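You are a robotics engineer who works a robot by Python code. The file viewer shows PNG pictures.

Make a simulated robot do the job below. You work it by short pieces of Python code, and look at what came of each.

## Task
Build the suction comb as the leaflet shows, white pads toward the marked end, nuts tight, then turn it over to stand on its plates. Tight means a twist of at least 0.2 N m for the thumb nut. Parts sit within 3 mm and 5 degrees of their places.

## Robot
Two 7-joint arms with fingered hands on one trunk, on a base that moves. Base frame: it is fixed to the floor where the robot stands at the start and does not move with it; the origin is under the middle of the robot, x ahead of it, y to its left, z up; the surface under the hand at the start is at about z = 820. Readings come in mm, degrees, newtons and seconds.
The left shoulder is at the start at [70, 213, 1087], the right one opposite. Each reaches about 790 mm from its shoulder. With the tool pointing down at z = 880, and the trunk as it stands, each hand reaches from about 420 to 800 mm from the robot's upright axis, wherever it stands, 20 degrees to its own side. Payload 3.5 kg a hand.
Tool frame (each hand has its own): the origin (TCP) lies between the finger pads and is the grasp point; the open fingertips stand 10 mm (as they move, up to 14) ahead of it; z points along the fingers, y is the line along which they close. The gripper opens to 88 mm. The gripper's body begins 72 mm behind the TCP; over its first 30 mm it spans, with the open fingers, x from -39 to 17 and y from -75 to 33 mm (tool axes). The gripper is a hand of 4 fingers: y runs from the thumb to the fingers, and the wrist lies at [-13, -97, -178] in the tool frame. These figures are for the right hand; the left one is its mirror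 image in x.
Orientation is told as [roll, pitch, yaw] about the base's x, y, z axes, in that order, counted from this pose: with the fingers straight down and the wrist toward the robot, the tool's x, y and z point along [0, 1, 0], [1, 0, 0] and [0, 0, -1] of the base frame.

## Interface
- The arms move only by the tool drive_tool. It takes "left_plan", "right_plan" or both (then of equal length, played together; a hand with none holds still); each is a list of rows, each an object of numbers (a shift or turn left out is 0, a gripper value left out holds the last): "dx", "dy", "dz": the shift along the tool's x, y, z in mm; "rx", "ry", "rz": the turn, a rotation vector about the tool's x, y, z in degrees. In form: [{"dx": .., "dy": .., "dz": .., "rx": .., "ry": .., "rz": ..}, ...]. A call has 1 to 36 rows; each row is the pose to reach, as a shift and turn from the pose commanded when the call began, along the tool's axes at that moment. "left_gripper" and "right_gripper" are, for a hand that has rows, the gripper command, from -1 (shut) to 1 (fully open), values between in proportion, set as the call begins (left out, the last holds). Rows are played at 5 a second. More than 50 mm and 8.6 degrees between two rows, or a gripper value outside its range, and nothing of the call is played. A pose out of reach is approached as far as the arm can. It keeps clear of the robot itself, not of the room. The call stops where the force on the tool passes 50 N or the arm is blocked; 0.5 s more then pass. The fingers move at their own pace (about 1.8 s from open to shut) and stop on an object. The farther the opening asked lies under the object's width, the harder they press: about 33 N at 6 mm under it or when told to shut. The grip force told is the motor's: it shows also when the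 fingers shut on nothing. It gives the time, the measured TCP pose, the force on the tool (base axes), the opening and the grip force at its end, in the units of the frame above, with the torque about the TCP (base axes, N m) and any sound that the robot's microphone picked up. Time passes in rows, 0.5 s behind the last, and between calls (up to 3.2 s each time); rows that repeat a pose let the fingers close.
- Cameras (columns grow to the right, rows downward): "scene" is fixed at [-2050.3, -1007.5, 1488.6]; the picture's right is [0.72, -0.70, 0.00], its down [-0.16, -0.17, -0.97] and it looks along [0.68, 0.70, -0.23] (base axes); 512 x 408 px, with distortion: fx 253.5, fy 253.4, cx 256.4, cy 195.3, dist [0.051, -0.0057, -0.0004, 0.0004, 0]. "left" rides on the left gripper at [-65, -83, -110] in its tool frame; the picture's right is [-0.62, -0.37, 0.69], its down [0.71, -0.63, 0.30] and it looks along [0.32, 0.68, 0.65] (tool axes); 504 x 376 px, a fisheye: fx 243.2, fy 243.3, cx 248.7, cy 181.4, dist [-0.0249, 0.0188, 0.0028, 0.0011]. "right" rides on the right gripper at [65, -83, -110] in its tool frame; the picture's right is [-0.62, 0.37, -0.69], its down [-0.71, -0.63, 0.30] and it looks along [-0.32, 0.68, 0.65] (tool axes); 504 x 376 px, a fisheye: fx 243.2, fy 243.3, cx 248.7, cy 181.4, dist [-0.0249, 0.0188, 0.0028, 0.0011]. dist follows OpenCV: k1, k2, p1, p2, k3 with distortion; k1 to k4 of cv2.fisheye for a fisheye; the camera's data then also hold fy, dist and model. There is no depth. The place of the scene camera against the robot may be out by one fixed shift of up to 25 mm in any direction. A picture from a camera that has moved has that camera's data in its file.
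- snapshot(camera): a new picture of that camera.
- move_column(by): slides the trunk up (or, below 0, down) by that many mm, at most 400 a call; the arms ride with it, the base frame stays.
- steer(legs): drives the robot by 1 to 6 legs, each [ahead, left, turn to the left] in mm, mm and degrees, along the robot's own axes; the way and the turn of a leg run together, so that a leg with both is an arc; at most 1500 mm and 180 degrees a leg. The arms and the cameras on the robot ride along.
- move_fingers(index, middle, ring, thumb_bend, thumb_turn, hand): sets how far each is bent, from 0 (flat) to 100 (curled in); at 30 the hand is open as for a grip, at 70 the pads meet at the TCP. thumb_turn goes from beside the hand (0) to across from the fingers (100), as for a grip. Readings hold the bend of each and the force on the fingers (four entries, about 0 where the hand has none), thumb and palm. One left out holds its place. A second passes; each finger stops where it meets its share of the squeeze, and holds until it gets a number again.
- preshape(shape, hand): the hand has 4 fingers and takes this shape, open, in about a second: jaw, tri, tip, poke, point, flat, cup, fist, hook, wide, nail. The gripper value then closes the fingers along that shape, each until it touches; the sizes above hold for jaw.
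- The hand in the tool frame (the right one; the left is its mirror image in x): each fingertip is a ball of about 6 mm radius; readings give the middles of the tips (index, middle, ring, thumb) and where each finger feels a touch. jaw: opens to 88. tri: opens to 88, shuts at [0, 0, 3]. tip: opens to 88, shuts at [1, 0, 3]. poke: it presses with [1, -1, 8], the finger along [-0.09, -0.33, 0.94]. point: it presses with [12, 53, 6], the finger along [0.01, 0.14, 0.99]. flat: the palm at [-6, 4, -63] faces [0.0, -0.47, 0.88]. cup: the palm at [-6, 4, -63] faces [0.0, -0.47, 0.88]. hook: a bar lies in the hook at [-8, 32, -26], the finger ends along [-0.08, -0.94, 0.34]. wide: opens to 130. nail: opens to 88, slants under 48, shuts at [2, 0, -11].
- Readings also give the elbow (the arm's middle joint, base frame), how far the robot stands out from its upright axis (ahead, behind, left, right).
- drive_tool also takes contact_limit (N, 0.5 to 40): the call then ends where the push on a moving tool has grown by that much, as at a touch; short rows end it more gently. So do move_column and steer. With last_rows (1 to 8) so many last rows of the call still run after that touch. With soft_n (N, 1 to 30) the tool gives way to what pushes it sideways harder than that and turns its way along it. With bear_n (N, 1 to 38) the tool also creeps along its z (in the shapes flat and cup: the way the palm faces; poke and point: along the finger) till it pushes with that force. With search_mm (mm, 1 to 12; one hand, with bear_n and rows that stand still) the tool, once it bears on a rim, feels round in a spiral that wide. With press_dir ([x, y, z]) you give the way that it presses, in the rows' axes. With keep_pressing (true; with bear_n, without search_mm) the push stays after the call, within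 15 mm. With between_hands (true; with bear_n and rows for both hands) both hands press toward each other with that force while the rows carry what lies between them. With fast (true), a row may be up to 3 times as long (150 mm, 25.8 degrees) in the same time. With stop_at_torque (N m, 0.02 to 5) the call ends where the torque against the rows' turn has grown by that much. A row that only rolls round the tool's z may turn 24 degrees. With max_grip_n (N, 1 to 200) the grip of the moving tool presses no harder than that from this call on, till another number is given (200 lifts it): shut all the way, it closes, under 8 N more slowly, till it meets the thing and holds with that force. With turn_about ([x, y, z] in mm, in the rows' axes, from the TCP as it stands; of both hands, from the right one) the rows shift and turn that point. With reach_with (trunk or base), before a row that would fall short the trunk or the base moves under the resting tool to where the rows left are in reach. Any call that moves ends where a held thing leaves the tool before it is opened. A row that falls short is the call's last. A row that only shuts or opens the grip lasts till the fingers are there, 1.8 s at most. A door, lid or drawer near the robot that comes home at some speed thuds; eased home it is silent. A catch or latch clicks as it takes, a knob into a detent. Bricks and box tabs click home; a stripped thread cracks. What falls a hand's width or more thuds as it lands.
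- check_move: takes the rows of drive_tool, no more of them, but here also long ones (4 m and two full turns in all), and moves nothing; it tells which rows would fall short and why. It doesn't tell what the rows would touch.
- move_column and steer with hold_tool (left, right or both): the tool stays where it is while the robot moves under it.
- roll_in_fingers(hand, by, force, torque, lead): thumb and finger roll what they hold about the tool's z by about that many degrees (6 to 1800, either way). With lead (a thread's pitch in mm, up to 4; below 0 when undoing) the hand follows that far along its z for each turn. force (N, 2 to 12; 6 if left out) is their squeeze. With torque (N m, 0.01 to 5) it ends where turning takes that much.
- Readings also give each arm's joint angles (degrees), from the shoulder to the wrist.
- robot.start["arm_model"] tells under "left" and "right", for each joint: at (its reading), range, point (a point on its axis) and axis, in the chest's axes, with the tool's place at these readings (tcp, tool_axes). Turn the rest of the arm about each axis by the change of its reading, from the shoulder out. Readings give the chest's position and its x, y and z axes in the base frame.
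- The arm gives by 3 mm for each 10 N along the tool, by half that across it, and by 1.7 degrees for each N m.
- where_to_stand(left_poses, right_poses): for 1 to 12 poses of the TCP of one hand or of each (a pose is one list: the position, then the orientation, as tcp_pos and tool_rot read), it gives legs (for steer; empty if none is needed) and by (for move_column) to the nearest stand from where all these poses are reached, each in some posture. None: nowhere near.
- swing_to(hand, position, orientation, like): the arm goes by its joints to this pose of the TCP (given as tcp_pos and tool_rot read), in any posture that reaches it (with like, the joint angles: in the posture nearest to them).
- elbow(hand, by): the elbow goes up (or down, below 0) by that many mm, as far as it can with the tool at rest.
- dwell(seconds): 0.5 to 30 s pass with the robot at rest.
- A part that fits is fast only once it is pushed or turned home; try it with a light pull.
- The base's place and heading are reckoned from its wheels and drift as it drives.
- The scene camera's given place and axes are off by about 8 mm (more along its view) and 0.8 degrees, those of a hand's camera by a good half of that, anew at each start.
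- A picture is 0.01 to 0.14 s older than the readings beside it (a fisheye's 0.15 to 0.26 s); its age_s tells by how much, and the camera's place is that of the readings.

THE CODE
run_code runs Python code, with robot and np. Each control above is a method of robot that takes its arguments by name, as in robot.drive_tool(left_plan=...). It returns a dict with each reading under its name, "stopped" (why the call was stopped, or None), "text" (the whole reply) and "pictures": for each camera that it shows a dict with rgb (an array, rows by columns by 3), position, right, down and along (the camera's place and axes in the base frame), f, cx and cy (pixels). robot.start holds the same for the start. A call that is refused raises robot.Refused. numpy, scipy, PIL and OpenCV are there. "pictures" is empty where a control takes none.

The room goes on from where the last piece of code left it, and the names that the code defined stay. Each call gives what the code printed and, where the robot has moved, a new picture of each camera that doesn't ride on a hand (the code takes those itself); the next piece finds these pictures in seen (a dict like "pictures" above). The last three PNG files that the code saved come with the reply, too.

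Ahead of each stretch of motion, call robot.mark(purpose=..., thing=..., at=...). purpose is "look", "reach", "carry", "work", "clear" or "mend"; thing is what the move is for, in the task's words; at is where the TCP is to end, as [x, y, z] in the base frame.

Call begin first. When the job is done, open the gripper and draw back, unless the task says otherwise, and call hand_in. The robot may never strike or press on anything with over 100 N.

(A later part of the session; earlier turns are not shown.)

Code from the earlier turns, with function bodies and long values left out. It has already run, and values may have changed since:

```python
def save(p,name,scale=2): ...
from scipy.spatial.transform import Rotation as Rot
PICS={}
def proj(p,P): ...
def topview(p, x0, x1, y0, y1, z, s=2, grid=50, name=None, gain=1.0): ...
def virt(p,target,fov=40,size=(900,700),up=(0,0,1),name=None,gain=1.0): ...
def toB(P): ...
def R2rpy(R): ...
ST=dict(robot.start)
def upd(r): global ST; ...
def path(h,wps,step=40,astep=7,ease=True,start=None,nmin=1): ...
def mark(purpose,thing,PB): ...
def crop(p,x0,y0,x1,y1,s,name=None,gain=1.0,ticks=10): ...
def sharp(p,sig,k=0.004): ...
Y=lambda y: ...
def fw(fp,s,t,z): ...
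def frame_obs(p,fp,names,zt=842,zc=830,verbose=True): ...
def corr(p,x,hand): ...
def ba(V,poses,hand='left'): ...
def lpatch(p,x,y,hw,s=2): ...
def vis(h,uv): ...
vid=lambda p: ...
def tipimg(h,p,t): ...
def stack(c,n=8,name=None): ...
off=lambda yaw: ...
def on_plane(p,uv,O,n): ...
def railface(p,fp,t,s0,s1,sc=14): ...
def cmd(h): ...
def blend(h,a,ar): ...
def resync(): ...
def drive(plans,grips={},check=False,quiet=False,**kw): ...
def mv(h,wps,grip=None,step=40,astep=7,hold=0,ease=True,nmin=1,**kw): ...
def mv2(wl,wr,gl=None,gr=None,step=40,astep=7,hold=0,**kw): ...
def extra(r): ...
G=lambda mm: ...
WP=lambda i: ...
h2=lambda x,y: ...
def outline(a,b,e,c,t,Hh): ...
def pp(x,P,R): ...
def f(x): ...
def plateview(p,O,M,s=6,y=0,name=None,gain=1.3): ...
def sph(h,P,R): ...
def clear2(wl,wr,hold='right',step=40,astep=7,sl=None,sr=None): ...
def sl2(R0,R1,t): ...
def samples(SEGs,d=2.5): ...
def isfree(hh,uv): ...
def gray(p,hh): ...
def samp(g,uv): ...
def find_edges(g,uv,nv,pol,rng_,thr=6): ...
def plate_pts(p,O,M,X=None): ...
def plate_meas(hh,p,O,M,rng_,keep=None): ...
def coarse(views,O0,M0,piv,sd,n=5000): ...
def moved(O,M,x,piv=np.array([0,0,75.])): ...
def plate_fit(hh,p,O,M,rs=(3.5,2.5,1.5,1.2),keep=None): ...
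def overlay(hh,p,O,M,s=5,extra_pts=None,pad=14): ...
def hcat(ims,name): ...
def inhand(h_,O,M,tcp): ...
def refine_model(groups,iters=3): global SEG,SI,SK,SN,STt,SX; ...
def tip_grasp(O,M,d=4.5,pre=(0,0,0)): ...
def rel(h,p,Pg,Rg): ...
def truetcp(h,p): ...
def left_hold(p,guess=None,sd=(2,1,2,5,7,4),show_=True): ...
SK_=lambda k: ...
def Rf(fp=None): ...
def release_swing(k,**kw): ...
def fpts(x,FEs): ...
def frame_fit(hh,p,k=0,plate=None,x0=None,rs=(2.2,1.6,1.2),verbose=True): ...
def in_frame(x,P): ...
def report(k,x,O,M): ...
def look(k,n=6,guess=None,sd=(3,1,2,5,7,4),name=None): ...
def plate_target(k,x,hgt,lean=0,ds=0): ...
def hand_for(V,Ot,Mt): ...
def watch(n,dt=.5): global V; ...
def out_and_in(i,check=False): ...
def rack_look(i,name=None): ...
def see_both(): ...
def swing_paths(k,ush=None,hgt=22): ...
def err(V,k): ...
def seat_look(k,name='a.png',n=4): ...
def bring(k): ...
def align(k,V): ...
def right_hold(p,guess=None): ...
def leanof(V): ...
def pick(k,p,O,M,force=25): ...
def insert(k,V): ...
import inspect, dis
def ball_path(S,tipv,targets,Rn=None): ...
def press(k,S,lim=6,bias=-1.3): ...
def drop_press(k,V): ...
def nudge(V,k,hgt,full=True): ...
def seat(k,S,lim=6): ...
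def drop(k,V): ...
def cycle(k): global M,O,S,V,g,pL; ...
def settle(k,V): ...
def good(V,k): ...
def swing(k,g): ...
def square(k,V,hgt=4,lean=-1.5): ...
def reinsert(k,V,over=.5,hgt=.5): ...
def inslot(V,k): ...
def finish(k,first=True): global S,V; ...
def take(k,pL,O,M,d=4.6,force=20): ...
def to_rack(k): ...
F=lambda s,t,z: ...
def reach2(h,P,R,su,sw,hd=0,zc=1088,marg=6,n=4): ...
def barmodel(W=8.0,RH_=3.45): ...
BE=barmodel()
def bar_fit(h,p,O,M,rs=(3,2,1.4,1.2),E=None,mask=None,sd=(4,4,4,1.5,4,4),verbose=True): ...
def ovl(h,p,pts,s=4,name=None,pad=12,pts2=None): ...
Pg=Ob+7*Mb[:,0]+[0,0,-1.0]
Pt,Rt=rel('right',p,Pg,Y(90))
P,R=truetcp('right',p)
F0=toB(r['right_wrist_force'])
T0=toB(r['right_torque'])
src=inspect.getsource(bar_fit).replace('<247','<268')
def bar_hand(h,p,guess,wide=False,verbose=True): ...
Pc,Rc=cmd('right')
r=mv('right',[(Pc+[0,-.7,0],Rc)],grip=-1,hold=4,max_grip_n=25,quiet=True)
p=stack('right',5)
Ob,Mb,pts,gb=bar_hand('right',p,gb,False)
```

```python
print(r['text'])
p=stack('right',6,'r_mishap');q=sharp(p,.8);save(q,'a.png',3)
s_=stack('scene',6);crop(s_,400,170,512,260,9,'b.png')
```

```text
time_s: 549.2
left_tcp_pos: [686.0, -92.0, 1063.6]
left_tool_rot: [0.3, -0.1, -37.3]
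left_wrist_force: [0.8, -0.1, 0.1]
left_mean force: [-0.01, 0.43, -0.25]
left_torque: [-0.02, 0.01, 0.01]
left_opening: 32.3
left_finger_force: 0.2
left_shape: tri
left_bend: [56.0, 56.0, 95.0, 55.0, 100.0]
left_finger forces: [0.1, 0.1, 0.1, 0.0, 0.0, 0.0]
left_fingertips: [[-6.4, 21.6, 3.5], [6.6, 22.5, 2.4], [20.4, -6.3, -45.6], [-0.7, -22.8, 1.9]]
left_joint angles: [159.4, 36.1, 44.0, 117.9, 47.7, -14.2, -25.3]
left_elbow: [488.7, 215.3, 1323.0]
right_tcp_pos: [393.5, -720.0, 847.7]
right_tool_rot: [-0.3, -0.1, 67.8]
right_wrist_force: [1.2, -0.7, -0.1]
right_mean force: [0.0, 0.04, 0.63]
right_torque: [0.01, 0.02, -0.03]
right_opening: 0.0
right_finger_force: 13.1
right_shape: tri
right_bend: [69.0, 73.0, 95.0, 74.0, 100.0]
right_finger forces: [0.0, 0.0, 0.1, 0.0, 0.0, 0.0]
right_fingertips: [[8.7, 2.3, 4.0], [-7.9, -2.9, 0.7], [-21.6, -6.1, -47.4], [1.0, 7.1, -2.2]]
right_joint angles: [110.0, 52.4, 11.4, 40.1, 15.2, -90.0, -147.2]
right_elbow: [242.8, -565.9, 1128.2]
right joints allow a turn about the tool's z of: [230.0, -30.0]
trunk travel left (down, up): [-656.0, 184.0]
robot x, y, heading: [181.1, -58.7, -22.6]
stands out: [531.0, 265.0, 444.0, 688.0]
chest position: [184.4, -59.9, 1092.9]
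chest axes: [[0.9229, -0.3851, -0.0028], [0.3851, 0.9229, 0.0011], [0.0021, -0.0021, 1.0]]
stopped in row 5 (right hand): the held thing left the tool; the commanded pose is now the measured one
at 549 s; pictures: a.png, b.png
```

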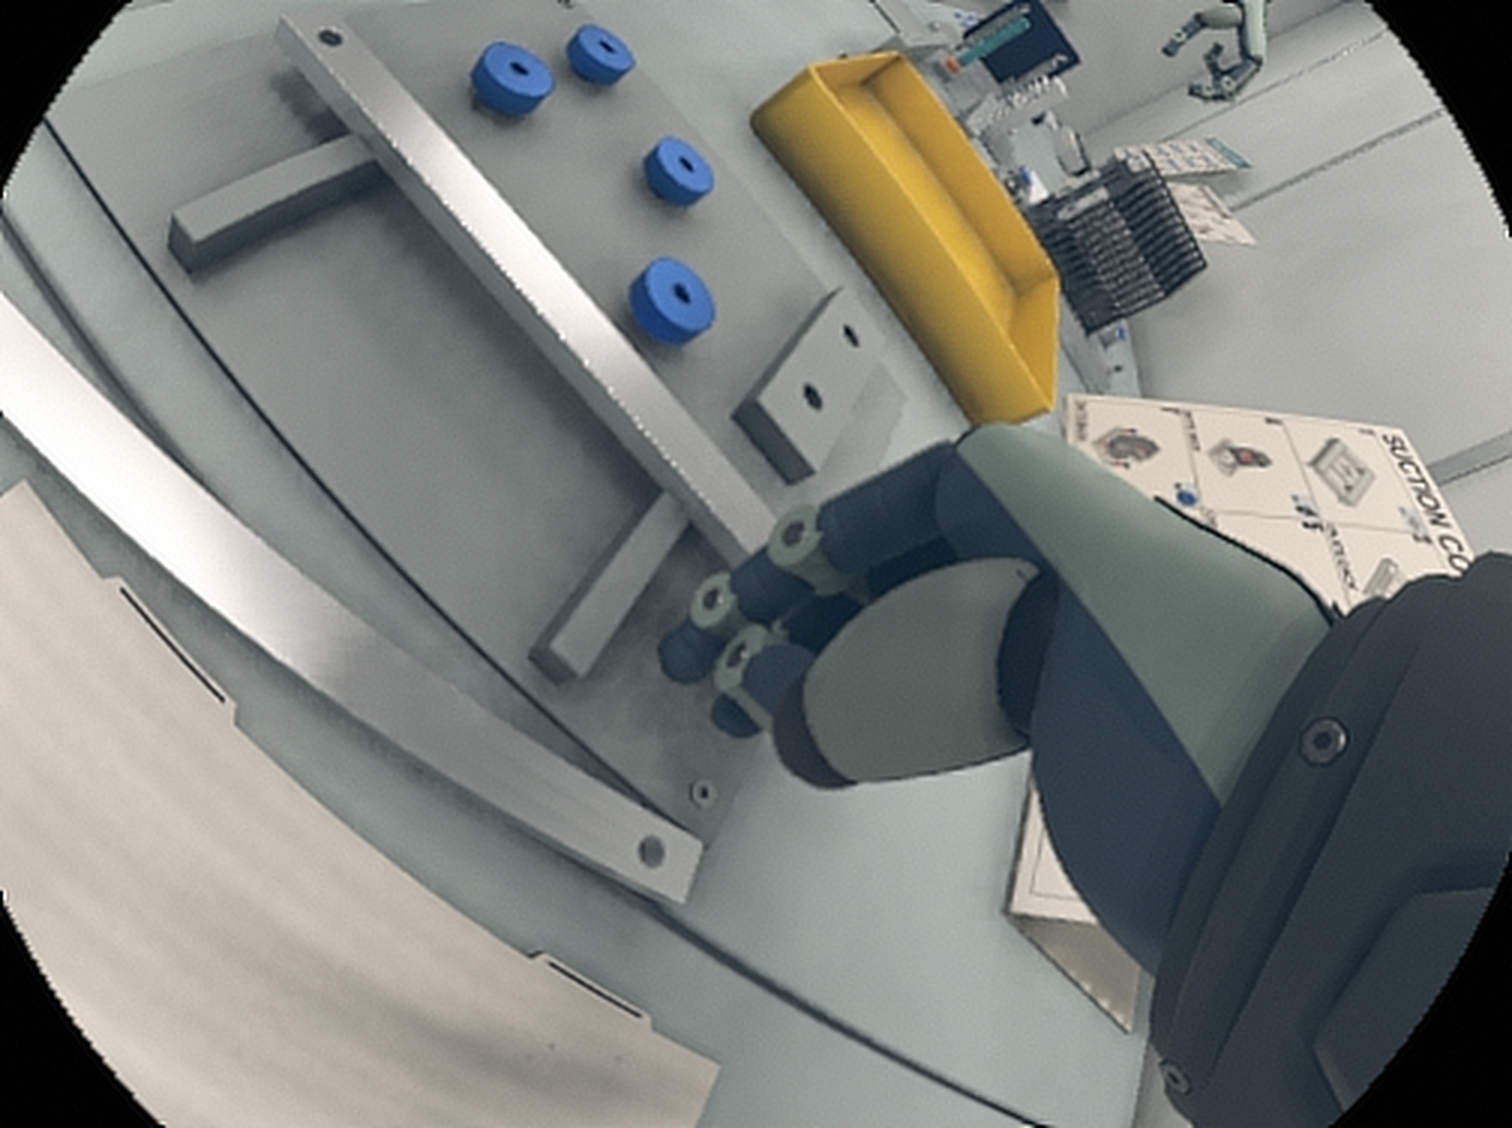

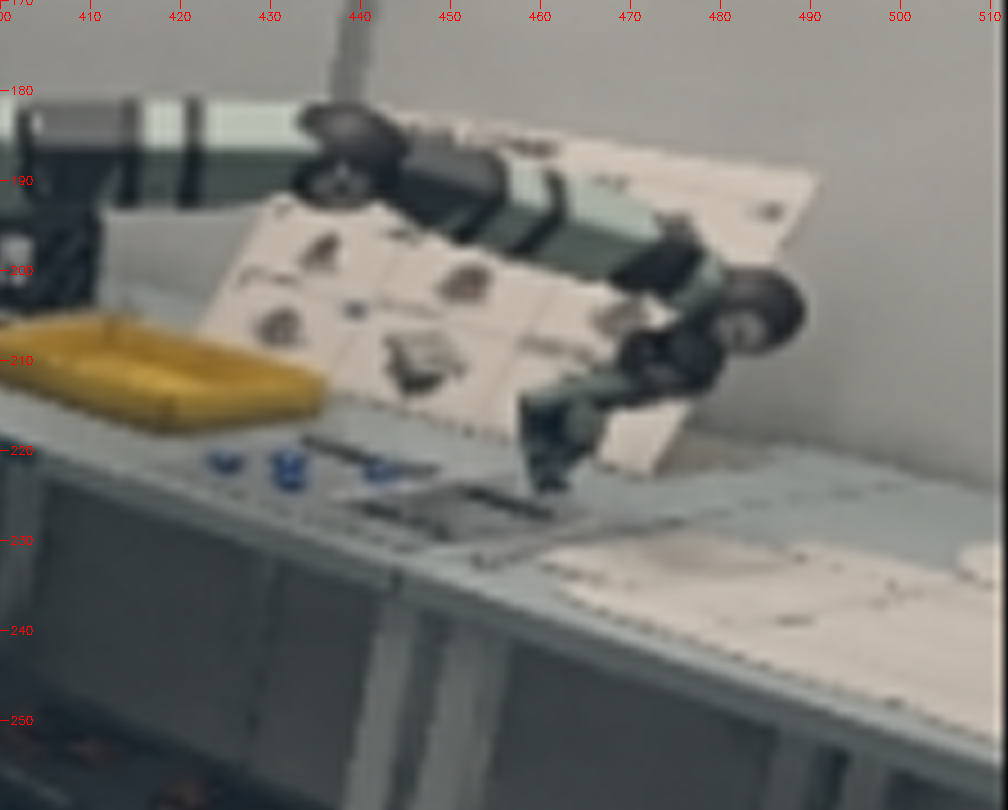

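```python
O1,M1,pts=bar_fit('right',p,np.array([644,-476,848.4]),np.array([[-1,0,0],[0,-1,0],[0,0,1.]]).T,mask=lambda E,uv:E[:,0]>40,sd=(3,3,.5,.3,.2,2))
O1b,M1b,pts=bar_fit('right',PICS['r_bar0'],np.array([644,-476,848.4]),np.array([[-1,0,0],[0,-1,0],[0,0,1.]]).T,sd=(3,3,2,.3,.3,2))
topview(q,430,680,-600,-500,827,4,20,'a.png')
Pg=O1b+7*M1b[:,0]+[0,-.4,-2.6];P,R=cmd('right');Pt,Rt=rel('right',PICS['r_mishap'],Pg,Y(90));print(P.round(1),Pt.round(1))
mark('mend','the first bar',Pt)
r=mv('right',[(P+[0,3,22],R),(Pt*[1,0,1]+[0,P[1]*.3+Pt[1]*.7,34],Rt),(Pt+[0,0,26],Rt),(Pt+[0,0,12],Rt),(Pt,Rt)],grip=G(26),step=11,hold=2,quiet=True);print(r['stopped'],toB(r['right_wrist_force']).round(1),r['right_fingertips'])
p=stack('right',5);Ob,Mb,pts,gb=bar_hand('right',p,(np.array([-7,0,-2.6]),np.diag([1.,-1,-1])));ovl('right',p,pts,4,'b.png',pad=30)
```

```text
bar fit 96 0.11 holes [ 640.4 -475.5  848.3] [ 460.4 -473.5  845.6] roll -0.1
bar fit 150 0.13 holes [ 643.9 -475.7  848.2] [ 463.9 -475.8  848. ] roll 0.9
[ 637.3 -516.8  847.7] [ 637.6 -473.1  844.8]
None [-1.1  0.3 -0.4] [[7.5, 17.8, 3.4], [-6.4, 19.1, 3.5], [-21.0, -5.8, -46.7], [0.1, -20.2, 2.9]]
bar fit 139 0.08 holes [ 643.2 -476.1  848.3] [ 463.2 -475.4  846.5] roll 1.5
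  in hand [-6.2  0.4 -3.3] distal [173.8   1.7  -1.9]
at 552 s; pictures: scene, a.png, b.png
```

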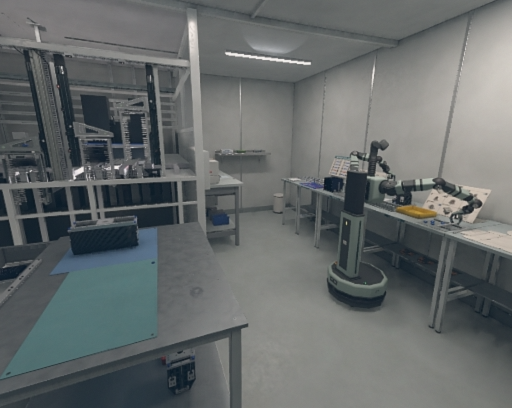

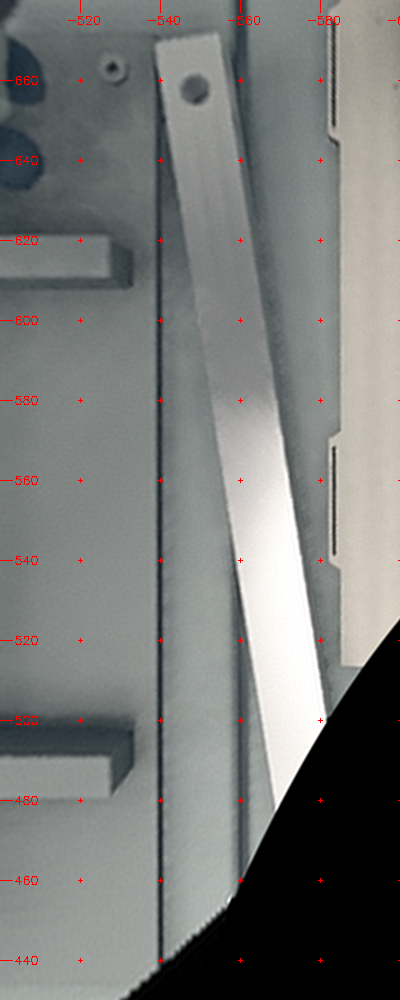

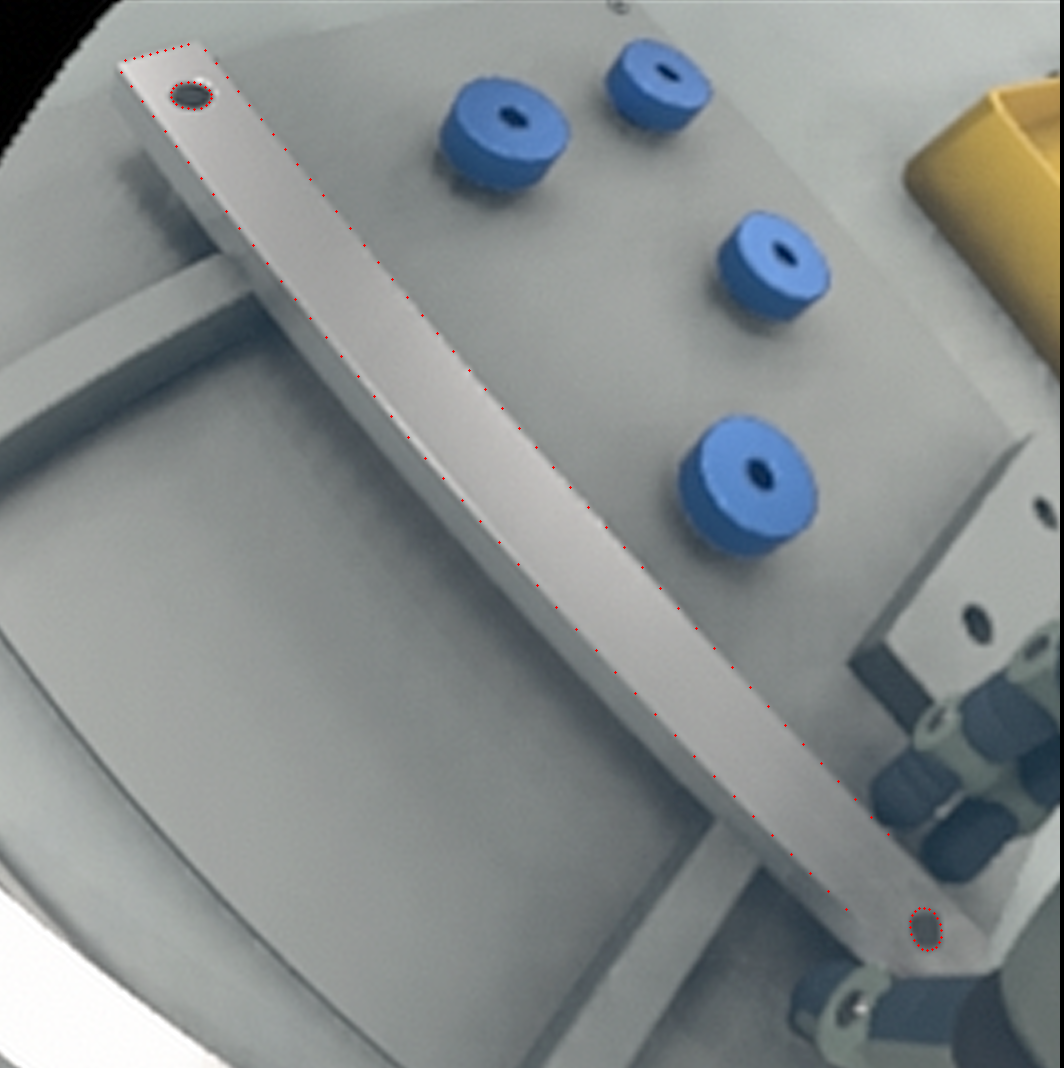

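```python
def gstate(h,r): print(r['stopped'],r[h+'_finger_force'],r[h+'_finger forces'],'touch',r.get(h+'_touch'),'tips',r[h+'_fingertips'],r.get(h+'_mean force'),toB(r[h+'_torque']).round(2),r['time_s'])
Pc,Rc=cmd('right');mark('reach','the first bar',Pc)
r=mv('right',[(Pc,Rc)],grip=-1,hold=3,max_grip_n=5,quiet=True);gstate('right',r)
p=stack('right',5);Ob,Mb,pts,gb=bar_hand('right',p,gb,True);ovl('right',p,pts,4,'a.png',pad=30)
```

```text
None 4.9 [2.6, 2.5, 0.0, 0.0, 5.3, 0.0] touch [[6.3, 8.4, 4.3], [-8.2, 7.3, 2.5], None, [-0.6, -7.8, 3.7]] tips [[6.0, 11.7, 4.1], [-7.8, 12.4, 3.3], [-21.2, -6.7, -51.0], [0.9, -12.6, 3.1]] [-0.28, 0.06, 0.17] [-0.01 -0.    0.03] 553.5
bar fit 126 0.1 holes [ 642.7 -476.7  847.7] [ 462.7 -475.4  847. ] roll 1.6
  in hand [-6.  -0.2 -2.5] distal [174.    1.7  -2.2]
at 554 s; pictures: scene, a.png
```

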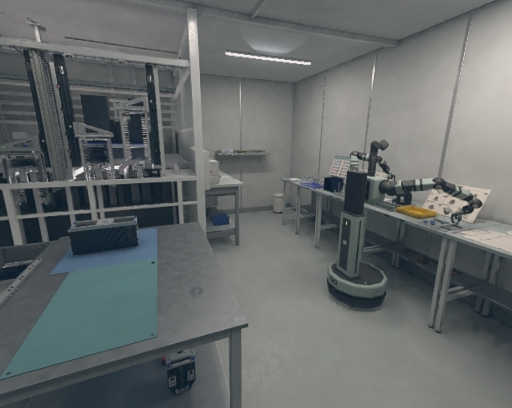

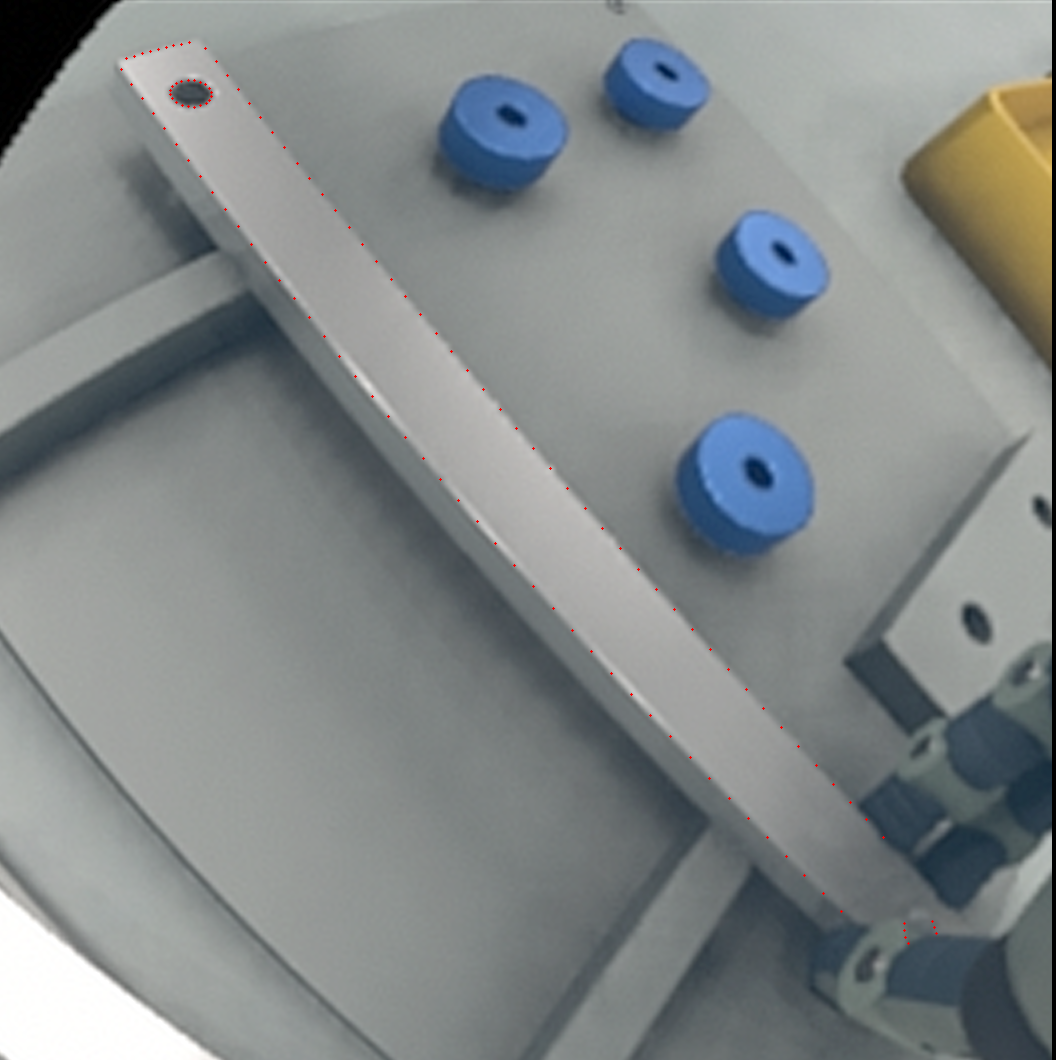

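```python
Pc,Rc=cmd('right');mark('carry','the first bar',Pc+[0,0,25])
ps=[(Pc,Rc)]*2+[(Pc+[0,0,z],Rc) for z in(2,5,9,14,19,23,25,25,25,25)]
r=drive({'right':ps},max_grip_n=14,quiet=True);gstate('right',r)
def bar_hand(h,p,guess,wide=False,verbose=True):
    P,R=truetcp(h,p);g=gray(p,h);O,M=P+R@guess[0],R@guess[1]
    E=BE[(BE[:,0]>16)];best=(-1e9,None);rng=(np.arange(-12,12.1,.4) if wide else np.arange(-3,3.1,.3))
    hole=E[:,6]!=0
    for a in rng:
        for b in rng:
            m=M@Rot.from_rotvec(np.radians([0,a,b])).as_matrix();o=O+M[:,0]*7-m[:,0]*7;Q=E[:,:3]@m.T+o;N=E[:,3:6]@m.T
            d=samp(g,proj(p,Q+N*.9))-samp(g,proj(p,Q-N*.9));sc=np.clip(np.abs(d[~hole]),0,25).sum()+2*np.clip(d[hole],-60,60).sum()
            if sc>best[0]:best=(sc,o,m)
    O,M,pts=bar_fit(h,p,best[1],best[2],rs=(3.5,2.5,1.6,1.2),mask=lambda E,uv:(E[:,0]>16),sd=(.4,1.5,1,3,3,3),verbose=verbose)
    gO,gM=R.T@(O-P),R.T@M
    if verbose: print('  in hand',gO.round(1),'distal',(gO+180*gM[:,0]).round(1))
    return O,M,pts,(gO,gM)
p=stack('right',5);Ob,Mb,pts,gb=bar_hand('right',p,gb,True);ovl('right',p,pts,4,'a.png',pad=30)
```

```text
None 13.9 [6.1, 8.0, 0.0, 0.1, 13.9, 0.0] touch [[7.5, 7.7, 3.0], [-6.4, 8.6, 3.2], None, [0.4, -8.3, 3.3]] tips [[6.8, 11.3, 2.8], [-7.3, 11.0, 3.2], [-20.3, -3.6, -53.8], [-1.1, -12.1, 3.0]] [-0.27, -0.01, -0.45] [ 0.01 -0.03 -0.01] 556.1
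bar fit 117 0.08 holes [ 642.5 -478.5  874.2] [ 465.2 -475.4  843.7] roll 1.7
  in hand [-5.4 -1.3 -4.9] distal [172.1   2.2  25.2]
at 556 s; pictures: scene, a.png
```

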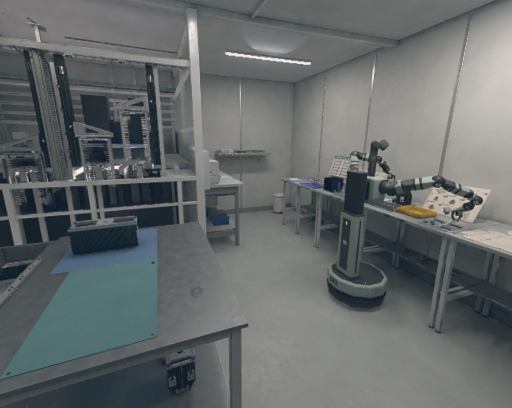

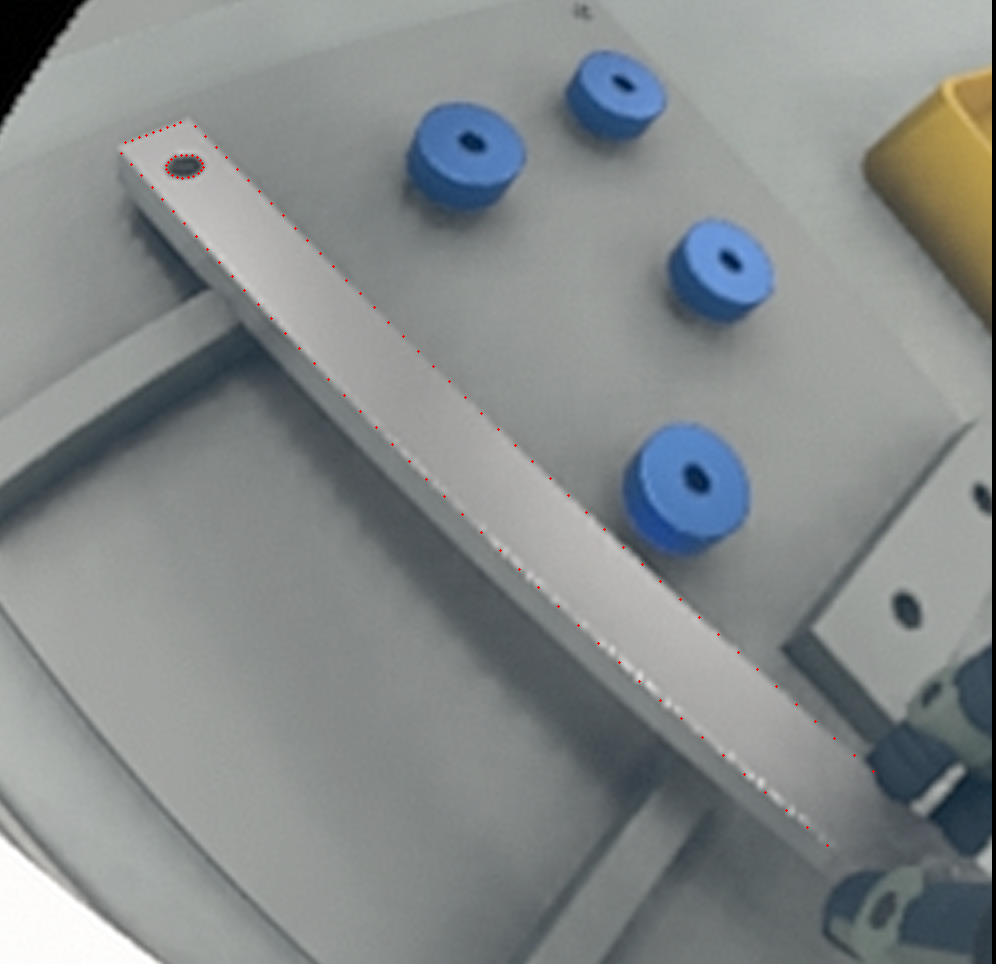

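```python
Pc,Rc=cmd('right');mark('carry','the first bar',Pc+[0,0,14])
ps=[(Pc,Rc)]+[(Pc+[0,0,z],Rc) for z in(1,3,6,9,12,14,14,14,14)]
r=drive({'right':ps},max_grip_n=19,quiet=True);gstate('right',r)
p=stack('right',5);Ob,Mb,pts,gb=bar_hand('right',p,gb,True);ovl('right',p,pts,4,'a.png',pad=30)
```

```text
None 18.6 [8.6, 9.6, 0.1, 0.1, 18.1, 0.1] touch [[7.5, 8.1, 2.4], [-8.5, 7.8, 3.0], None, [0.2, -8.3, 3.0]] tips [[7.6, 10.5, 2.9], [-7.5, 11.3, 3.5], [-20.5, -4.1, -54.5], [-1.1, -12.1, 3.0]] [-0.1, 0.0, -0.6] [-0.   -0.07  0.03] 558.2
bar fit 116 0.1 holes [ 641.3 -477.6  888.9] [ 465.1 -475.5  852.4] roll 2.2
  in hand [-4.9 -1.6 -6.1] distal [171.5   0.7  29.9]
at 558 s; pictures: scene, a.png
```

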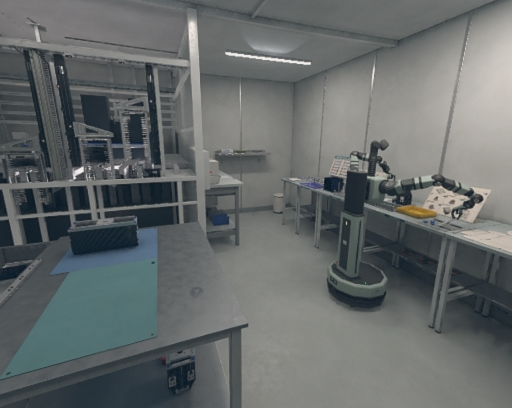

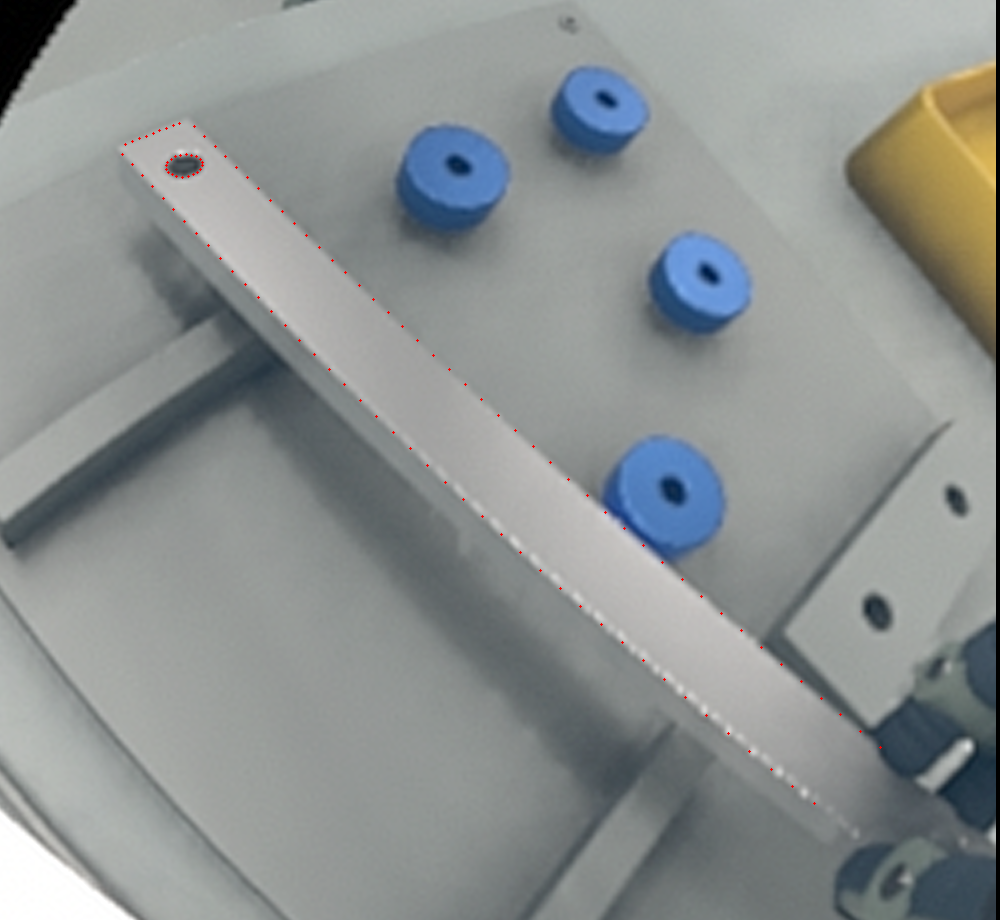

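```python
r=upd(robot.dwell(seconds=2));gstate('right',r)
p=stack('right',6);Ob,Mb,pts,gb2=bar_hand('right',p,gb,False)
P,R=truetcp('right',p);a=virt(sharp(p,.8),P+R@[5,0,0],24,(800,800),up=-R[:,2])['rgb'];hcat([a,ovl('right',p,pts,3,pad=30)],'a.png')
```

```text
None 18.8 [8.8, 9.1, 0.1, 0.1, 18.0, 0.0] touch [[6.7, 8.3, 3.2], [-8.2, 7.8, 2.6], None, [-0.1, -8.1, 2.2]] tips [[6.7, 10.5, 4.7], [-7.5, 11.3, 3.5], [-20.5, -4.1, -54.5], [-1.1, -12.1, 3.0]] [0.04, 0.05, -0.78] [-0.01 -0.06 -0.01] 560.2
bar fit 117 0.1 holes [ 641.4 -477.5  888.8] [ 466.4 -473.6  846.8] roll 2.8
  in hand [-4.9 -1.6 -6. ] distal [170.2   2.6  35.4]
at 560 s; pictures: scene, a.png
```

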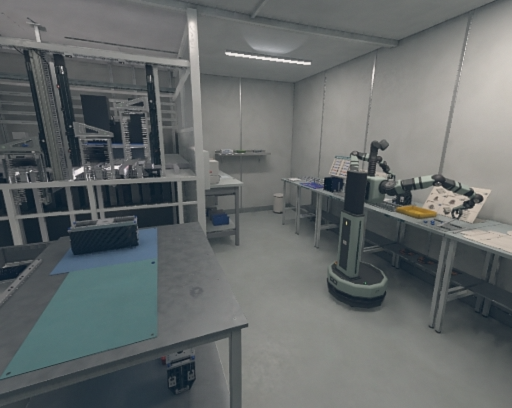

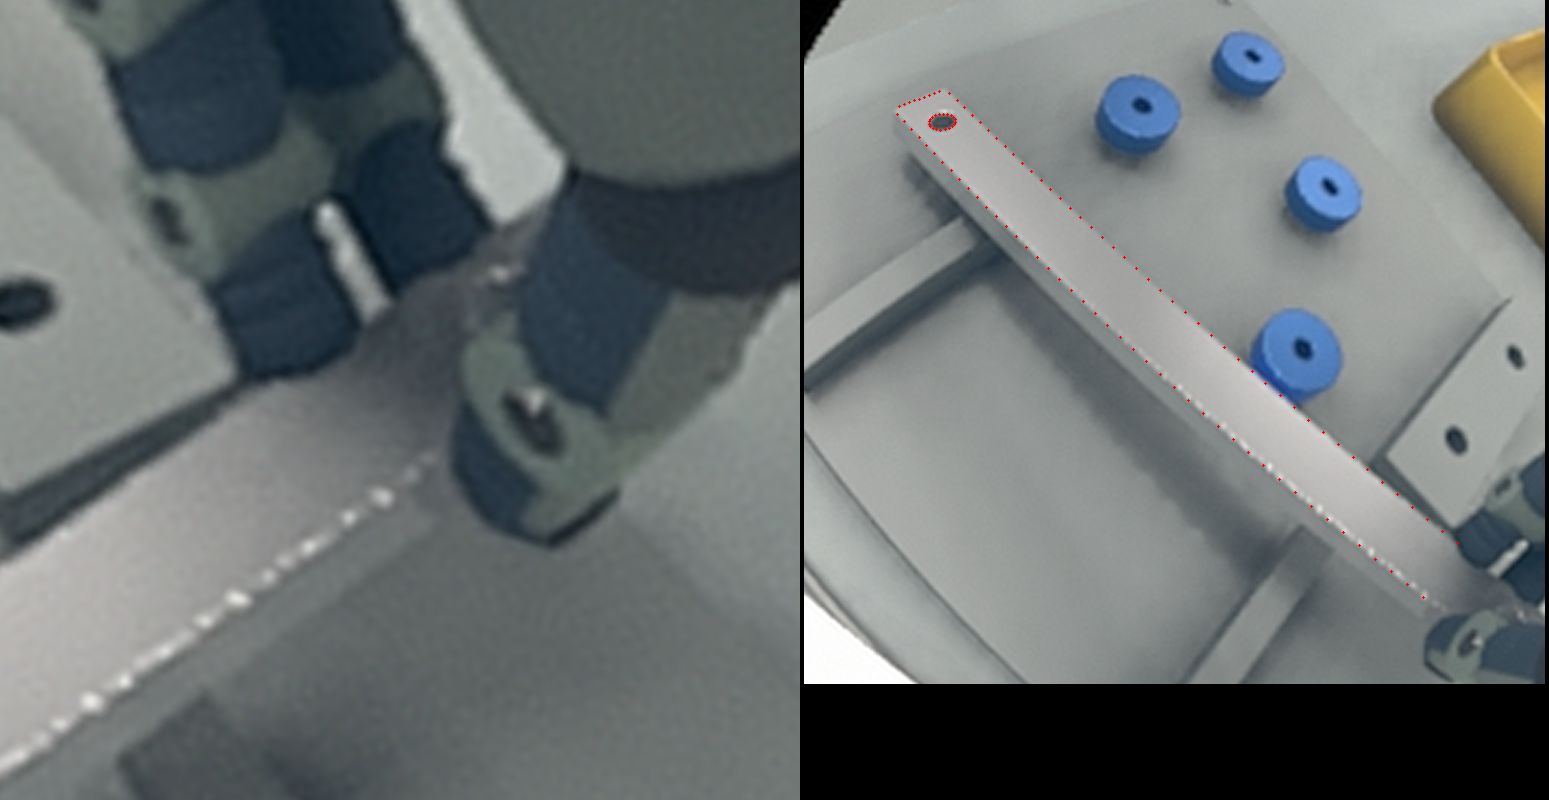

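```python
Pc,Rc=cmd('right');mark('mend','the first bar',Pc-[0,0,37])
r=mv('right',[(Pc-[0,0,36.5],Rc)],step=7,hold=1,quiet=True);gstate('right',r)
p=stack('right',4);Ob,Mb,pts,gb=bar_hand('right',p,(gb[0],np.diag([1.,-1,-1])),False)
def TILT(yaw,a):  # top of the hand leans toward the robot by a
    return Rot.from_euler('y',-a,degrees=True).as_matrix()@Y(yaw)
print(TILT(-90,20)[:,2])
print('right bar pick')
for st in [(196,-150,0,1088),(196,-200,0,1088),(170,-180,0,1088),(170,-230,0,1088),(150,-200,0,1088),(196,-120,-10,1088)]:
    print(st,[round(reach2(h,np.array(P,float),R,*st)[1]) for h,P,R in(('right',[646,-476,846],Y(90)),('left',[468,-476,846],TILT(-90,20)),('right',[646,-476,920],Y(90)),('left',[468,-476,920],TILT(-90,20)))])
print('left bar pick')
for st in [(170,-300,0,1088),(170,-340,0,1088),(140,-340,0,1088),(140,-380,0,1088),(170,-280,-10,1088),(140,-280,-15,1088)]:
    print(st,[round(reach2(h,np.array(P,float),R,*st)[1]) for h,P,R in(('left',[646,-476,846],Y(-90)),('right',[468,-476,846],TILT(90,20)),('left',[646,-476,920],Y(-90)),('right',[468,-476,920],TILT(90,20)))])
print('place')
for st in [(268,-40,0,1088),(255,-25,0,1088),(240,-10,0,1088),(268,-40,5,1088)]:
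    print(st,[round(reach2(h,np.array(P,float),R,*st)[1]) for h,P,R in(('right',F(92,-73,848),Y(91.5)),('left',F(-86,-73,848),TILT(-88.5,20)),('left',F(92,73,848),Y(-88.5)),('right',F(-86,73,848),TILT(91.5,20)))])
```

```text
None 19.5 [9.5, 8.1, 0.0, 0.0, 17.6, 0.0] touch [[7.2, 8.3, 2.6], [-7.8, 7.0, 3.1], None, [0.3, -8.3, 3.4]] tips [[6.8, 10.0, 3.0], [-8.3, 11.3, 4.0], [-20.5, -4.1, -54.5], [-0.5, -11.3, 3.7]] None [-0.01  0.04  0.02] 561.9
bar fit 117 0.1 holes [ 641.6 -477.6  850.4] [ 461.9 -474.4  842.4] roll 2.8
  in hand [-5.1 -1.  -4.1] distal [174.7   2.3   3.8]
[ 0.34202014  0.         -0.93969262]
right bar pick
(196, -150, 0, 1088) [0, 65, 0, 70]
(196, -200, 0, 1088) [0, 33, 0, 35]
(170, -180, 0, 1088) [0, 38, 0, 41]
(170, -230, 0, 1088) [0, 5, 0, 5]
(150, -200, 0, 1088) [0, 19, 0, 21]
(196, -120, -10, 1088) [0, 49, 0, 54]
left bar pick
(170, -300, 0, 1088) [0, 47, 0, 57]
(170, -340, 0, 1088) [0, 55, 0, 65]
(140, -340, 0, 1088) [0, 31, 0, 40]
(140, -380, 0, 1088) [0, 32, 0, 41]
(170, -280, -10, 1088) [0, 16, 0, 24]
(140, -280, -15, 1088) [0, 0, 0, 0]
place
(268, -40, 0, 1088) [0, 0, 0, 0]
(255, -25, 0, 1088) [0, 0, 0, 0]
(240, -10, 0, 1088) [5, 0, 0, 0]
(268, -40, 5, 1088) [0, 0, 0, 0]
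at 562 s; pictures: scene
```

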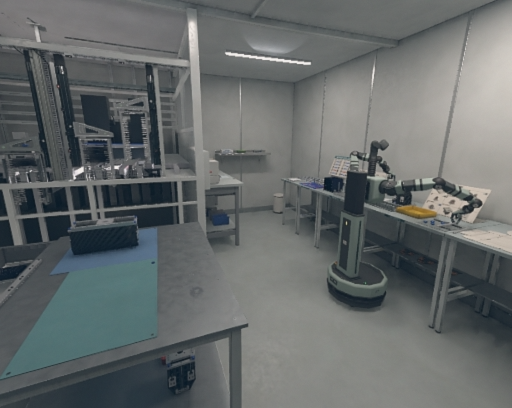

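```python
Pc,Rc=cmd('right');mark('clear','the first bar',Pc+[-20,-20,40])
ps=[(Pc,Rc)]*2+path('right',[(Pc+[0,0,18],Rc),(Pc+[-25,-30,40],Y(93))],14,5,True,(Pc,Rc))
r=drive({'right':ps},{'right':G(30)},quiet=True);print(r['stopped'])
r=upd(robot.preshape(shape='nail',hand='right'));print(r['right_fingertips'],r['right_opening'])
tgt=np.array([568.,-561,855]);assert mv('right',[(tgt,Y(99))],check=True)
mark('mend','the fallen bar',tgt)
r=mv('right',[(tgt+[8,6,20],Y(98)),(tgt,Y(99))],grip=G(27),step=20,hold=4);print(r['right_fingertips'],r['right_opening'])
p=stack('right',6);q=sharp(p,.8);P,R=truetcp('right',p)
hcat([topview(q,440,680,-600,-450,827,3.6,20),virt(q,P+R@[0,0,0],40,(864,864),up=-R[:,2])['rgb']],'a.png')
```

```text
None
[[0.7, 47.7, 1.3], [-8.0, -3.3, -37.6], [-21.1, -5.7, -46.4], [-0.1, -49.7, 1.0]] 77.8
every row is in reach
t 568.1 stopped None
right B [ 566.4 -561.5  854. ] rpyB [ 0.2  0.  98.6] F [-0.4  0.  -0.6] T [-0.02  0.04  0.04] open 27.7 grip 0.0 q [118.5, 56.4, -5.7, 44.1, 5.8, -94.6, -154.1]
[[2.3, 20.5, -10.3], [-6.5, -3.1, -39.6], [-21.3, -6.2, -46.0], [1.0, -20.4, -12.0]] 27.7
at 568 s; pictures: scene, a.png
```

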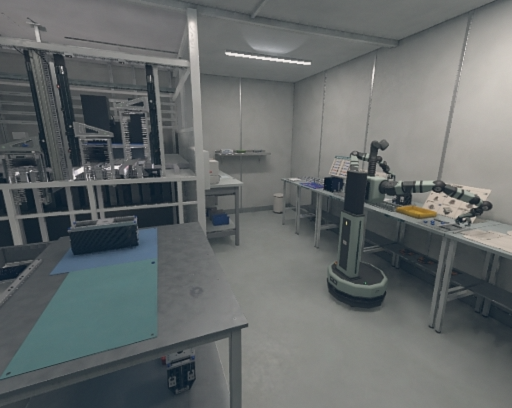

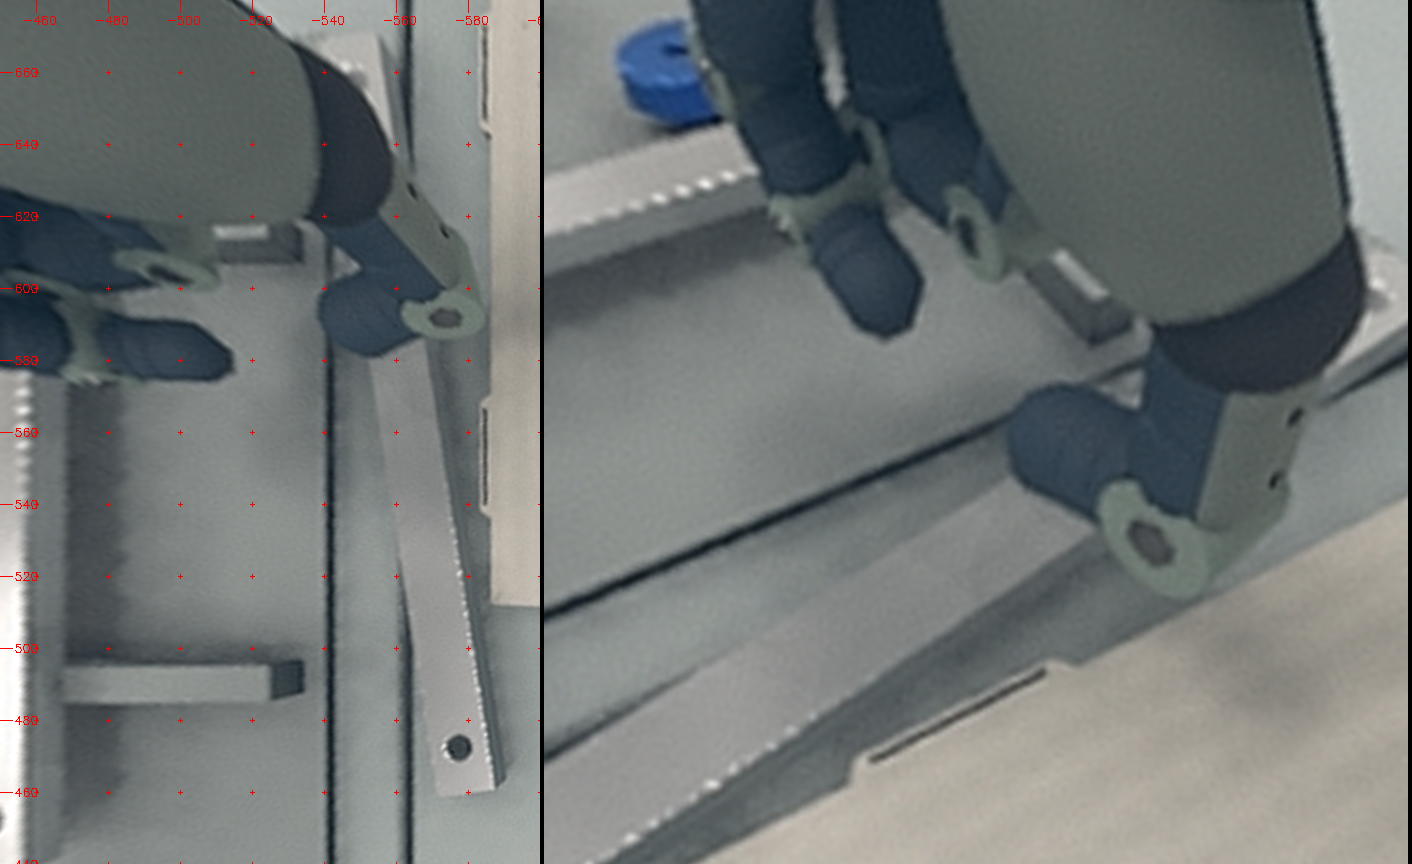

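```python
a=np.radians(9.3);M2=np.array([[-np.cos(a),-np.sin(a),0],[np.sin(a),-np.cos(a),0],[0,0,1]]).T
O2,M2_,pts=bar_fit('right',p,np.array([472.5,-577,827])-180*M2[:,0],M2,mask=lambda E,uv:E[:,0]>78,sd=(5,5,6,3,3,3))
O3,M3,pts3=bar_fit('right',PICS['r_mishap'],np.array([657.5,-548.5,827]),M2,mask=lambda E,uv:E[:,0]<150,sd=(5,5,6,3,3,3))
hcat([ovl('right',p,pts,3),ovl('right',PICS['r_mishap'],pts3,3)],'a.png');print(p['position'],PICS['r_mishap']['position'])
```

```text
bar fit 81 0.1 holes [ 651.2 -550.4  828.7] [ 473.6 -579.4  830.6] roll 1.1
bar fit 109 0.13 holes [ 654.7 -550.5  831.8] [ 476.7 -577.3  827.9] roll 1.8
[ 516.95968245 -653.91459123  969.45271679] [ 572.63682738 -601.80957464  961.9586008 ]
at 568 s; pictures: a.png
```

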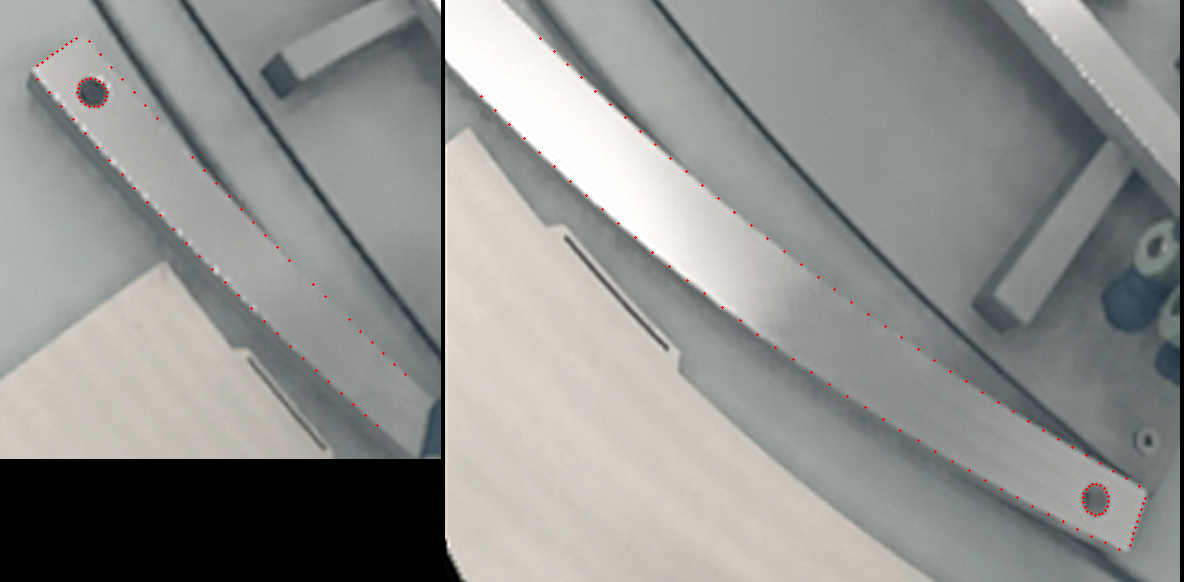

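```python
Rg=Y(99.2);mid=np.array([563.0,-564.6,0]);Pt,Rt=rel('right',p,mid-1.6*Rg[:,0]+[0,0,821],Rg);print(Pt.round(1))
mark('mend','the fallen bar',Pt-[0,0,5])
r=mv('right',[(Pt+[0,0,12],Rt),(Pt,Rt)],grip=G(24),step=9,hold=2,quiet=True);gstate('right',r)
p=stack('right',4);O2,M2_,pts=bar_fit('right',p,O2,M2_,mask=lambda E,uv:E[:,0]>104,sd=(2,2,2,2,1,1));P,R=truetcp('right',p);print('middle in hand',(R.T@(O2+90*M2_[:,0]-P)).round(1),(R.T@M2_[:,0]).round(3))
hcat([virt(sharp(p,.8),P+R@[0,0,-8],34,(800,800),up=-R[:,2])['rgb'],ovl('right',p,pts,3)],'a.png')
```

```text
[ 564.2 -561.8  820.1]
None 0.1 [0.1, 0.0, 0.1, 0.0, 0.0, 0.0] touch None tips [[1.7, 18.6, -10.4], [-6.6, -3.0, -40.0], [-21.3, -6.2, -46.0], [0.6, -18.1, -12.2]] [0.03, -0.2, -0.26] [-0.   -0.02 -0.01] 569.8
bar fit 70 0.14 holes [ 652.5 -551.1  828.8] [ 474.7 -579.2  828.7] roll 0.9
middle in hand [ 1.8 -0.2 -8.3] [ 1.     0.011 -0.001]
at 570 s; pictures: scene, a.png
```

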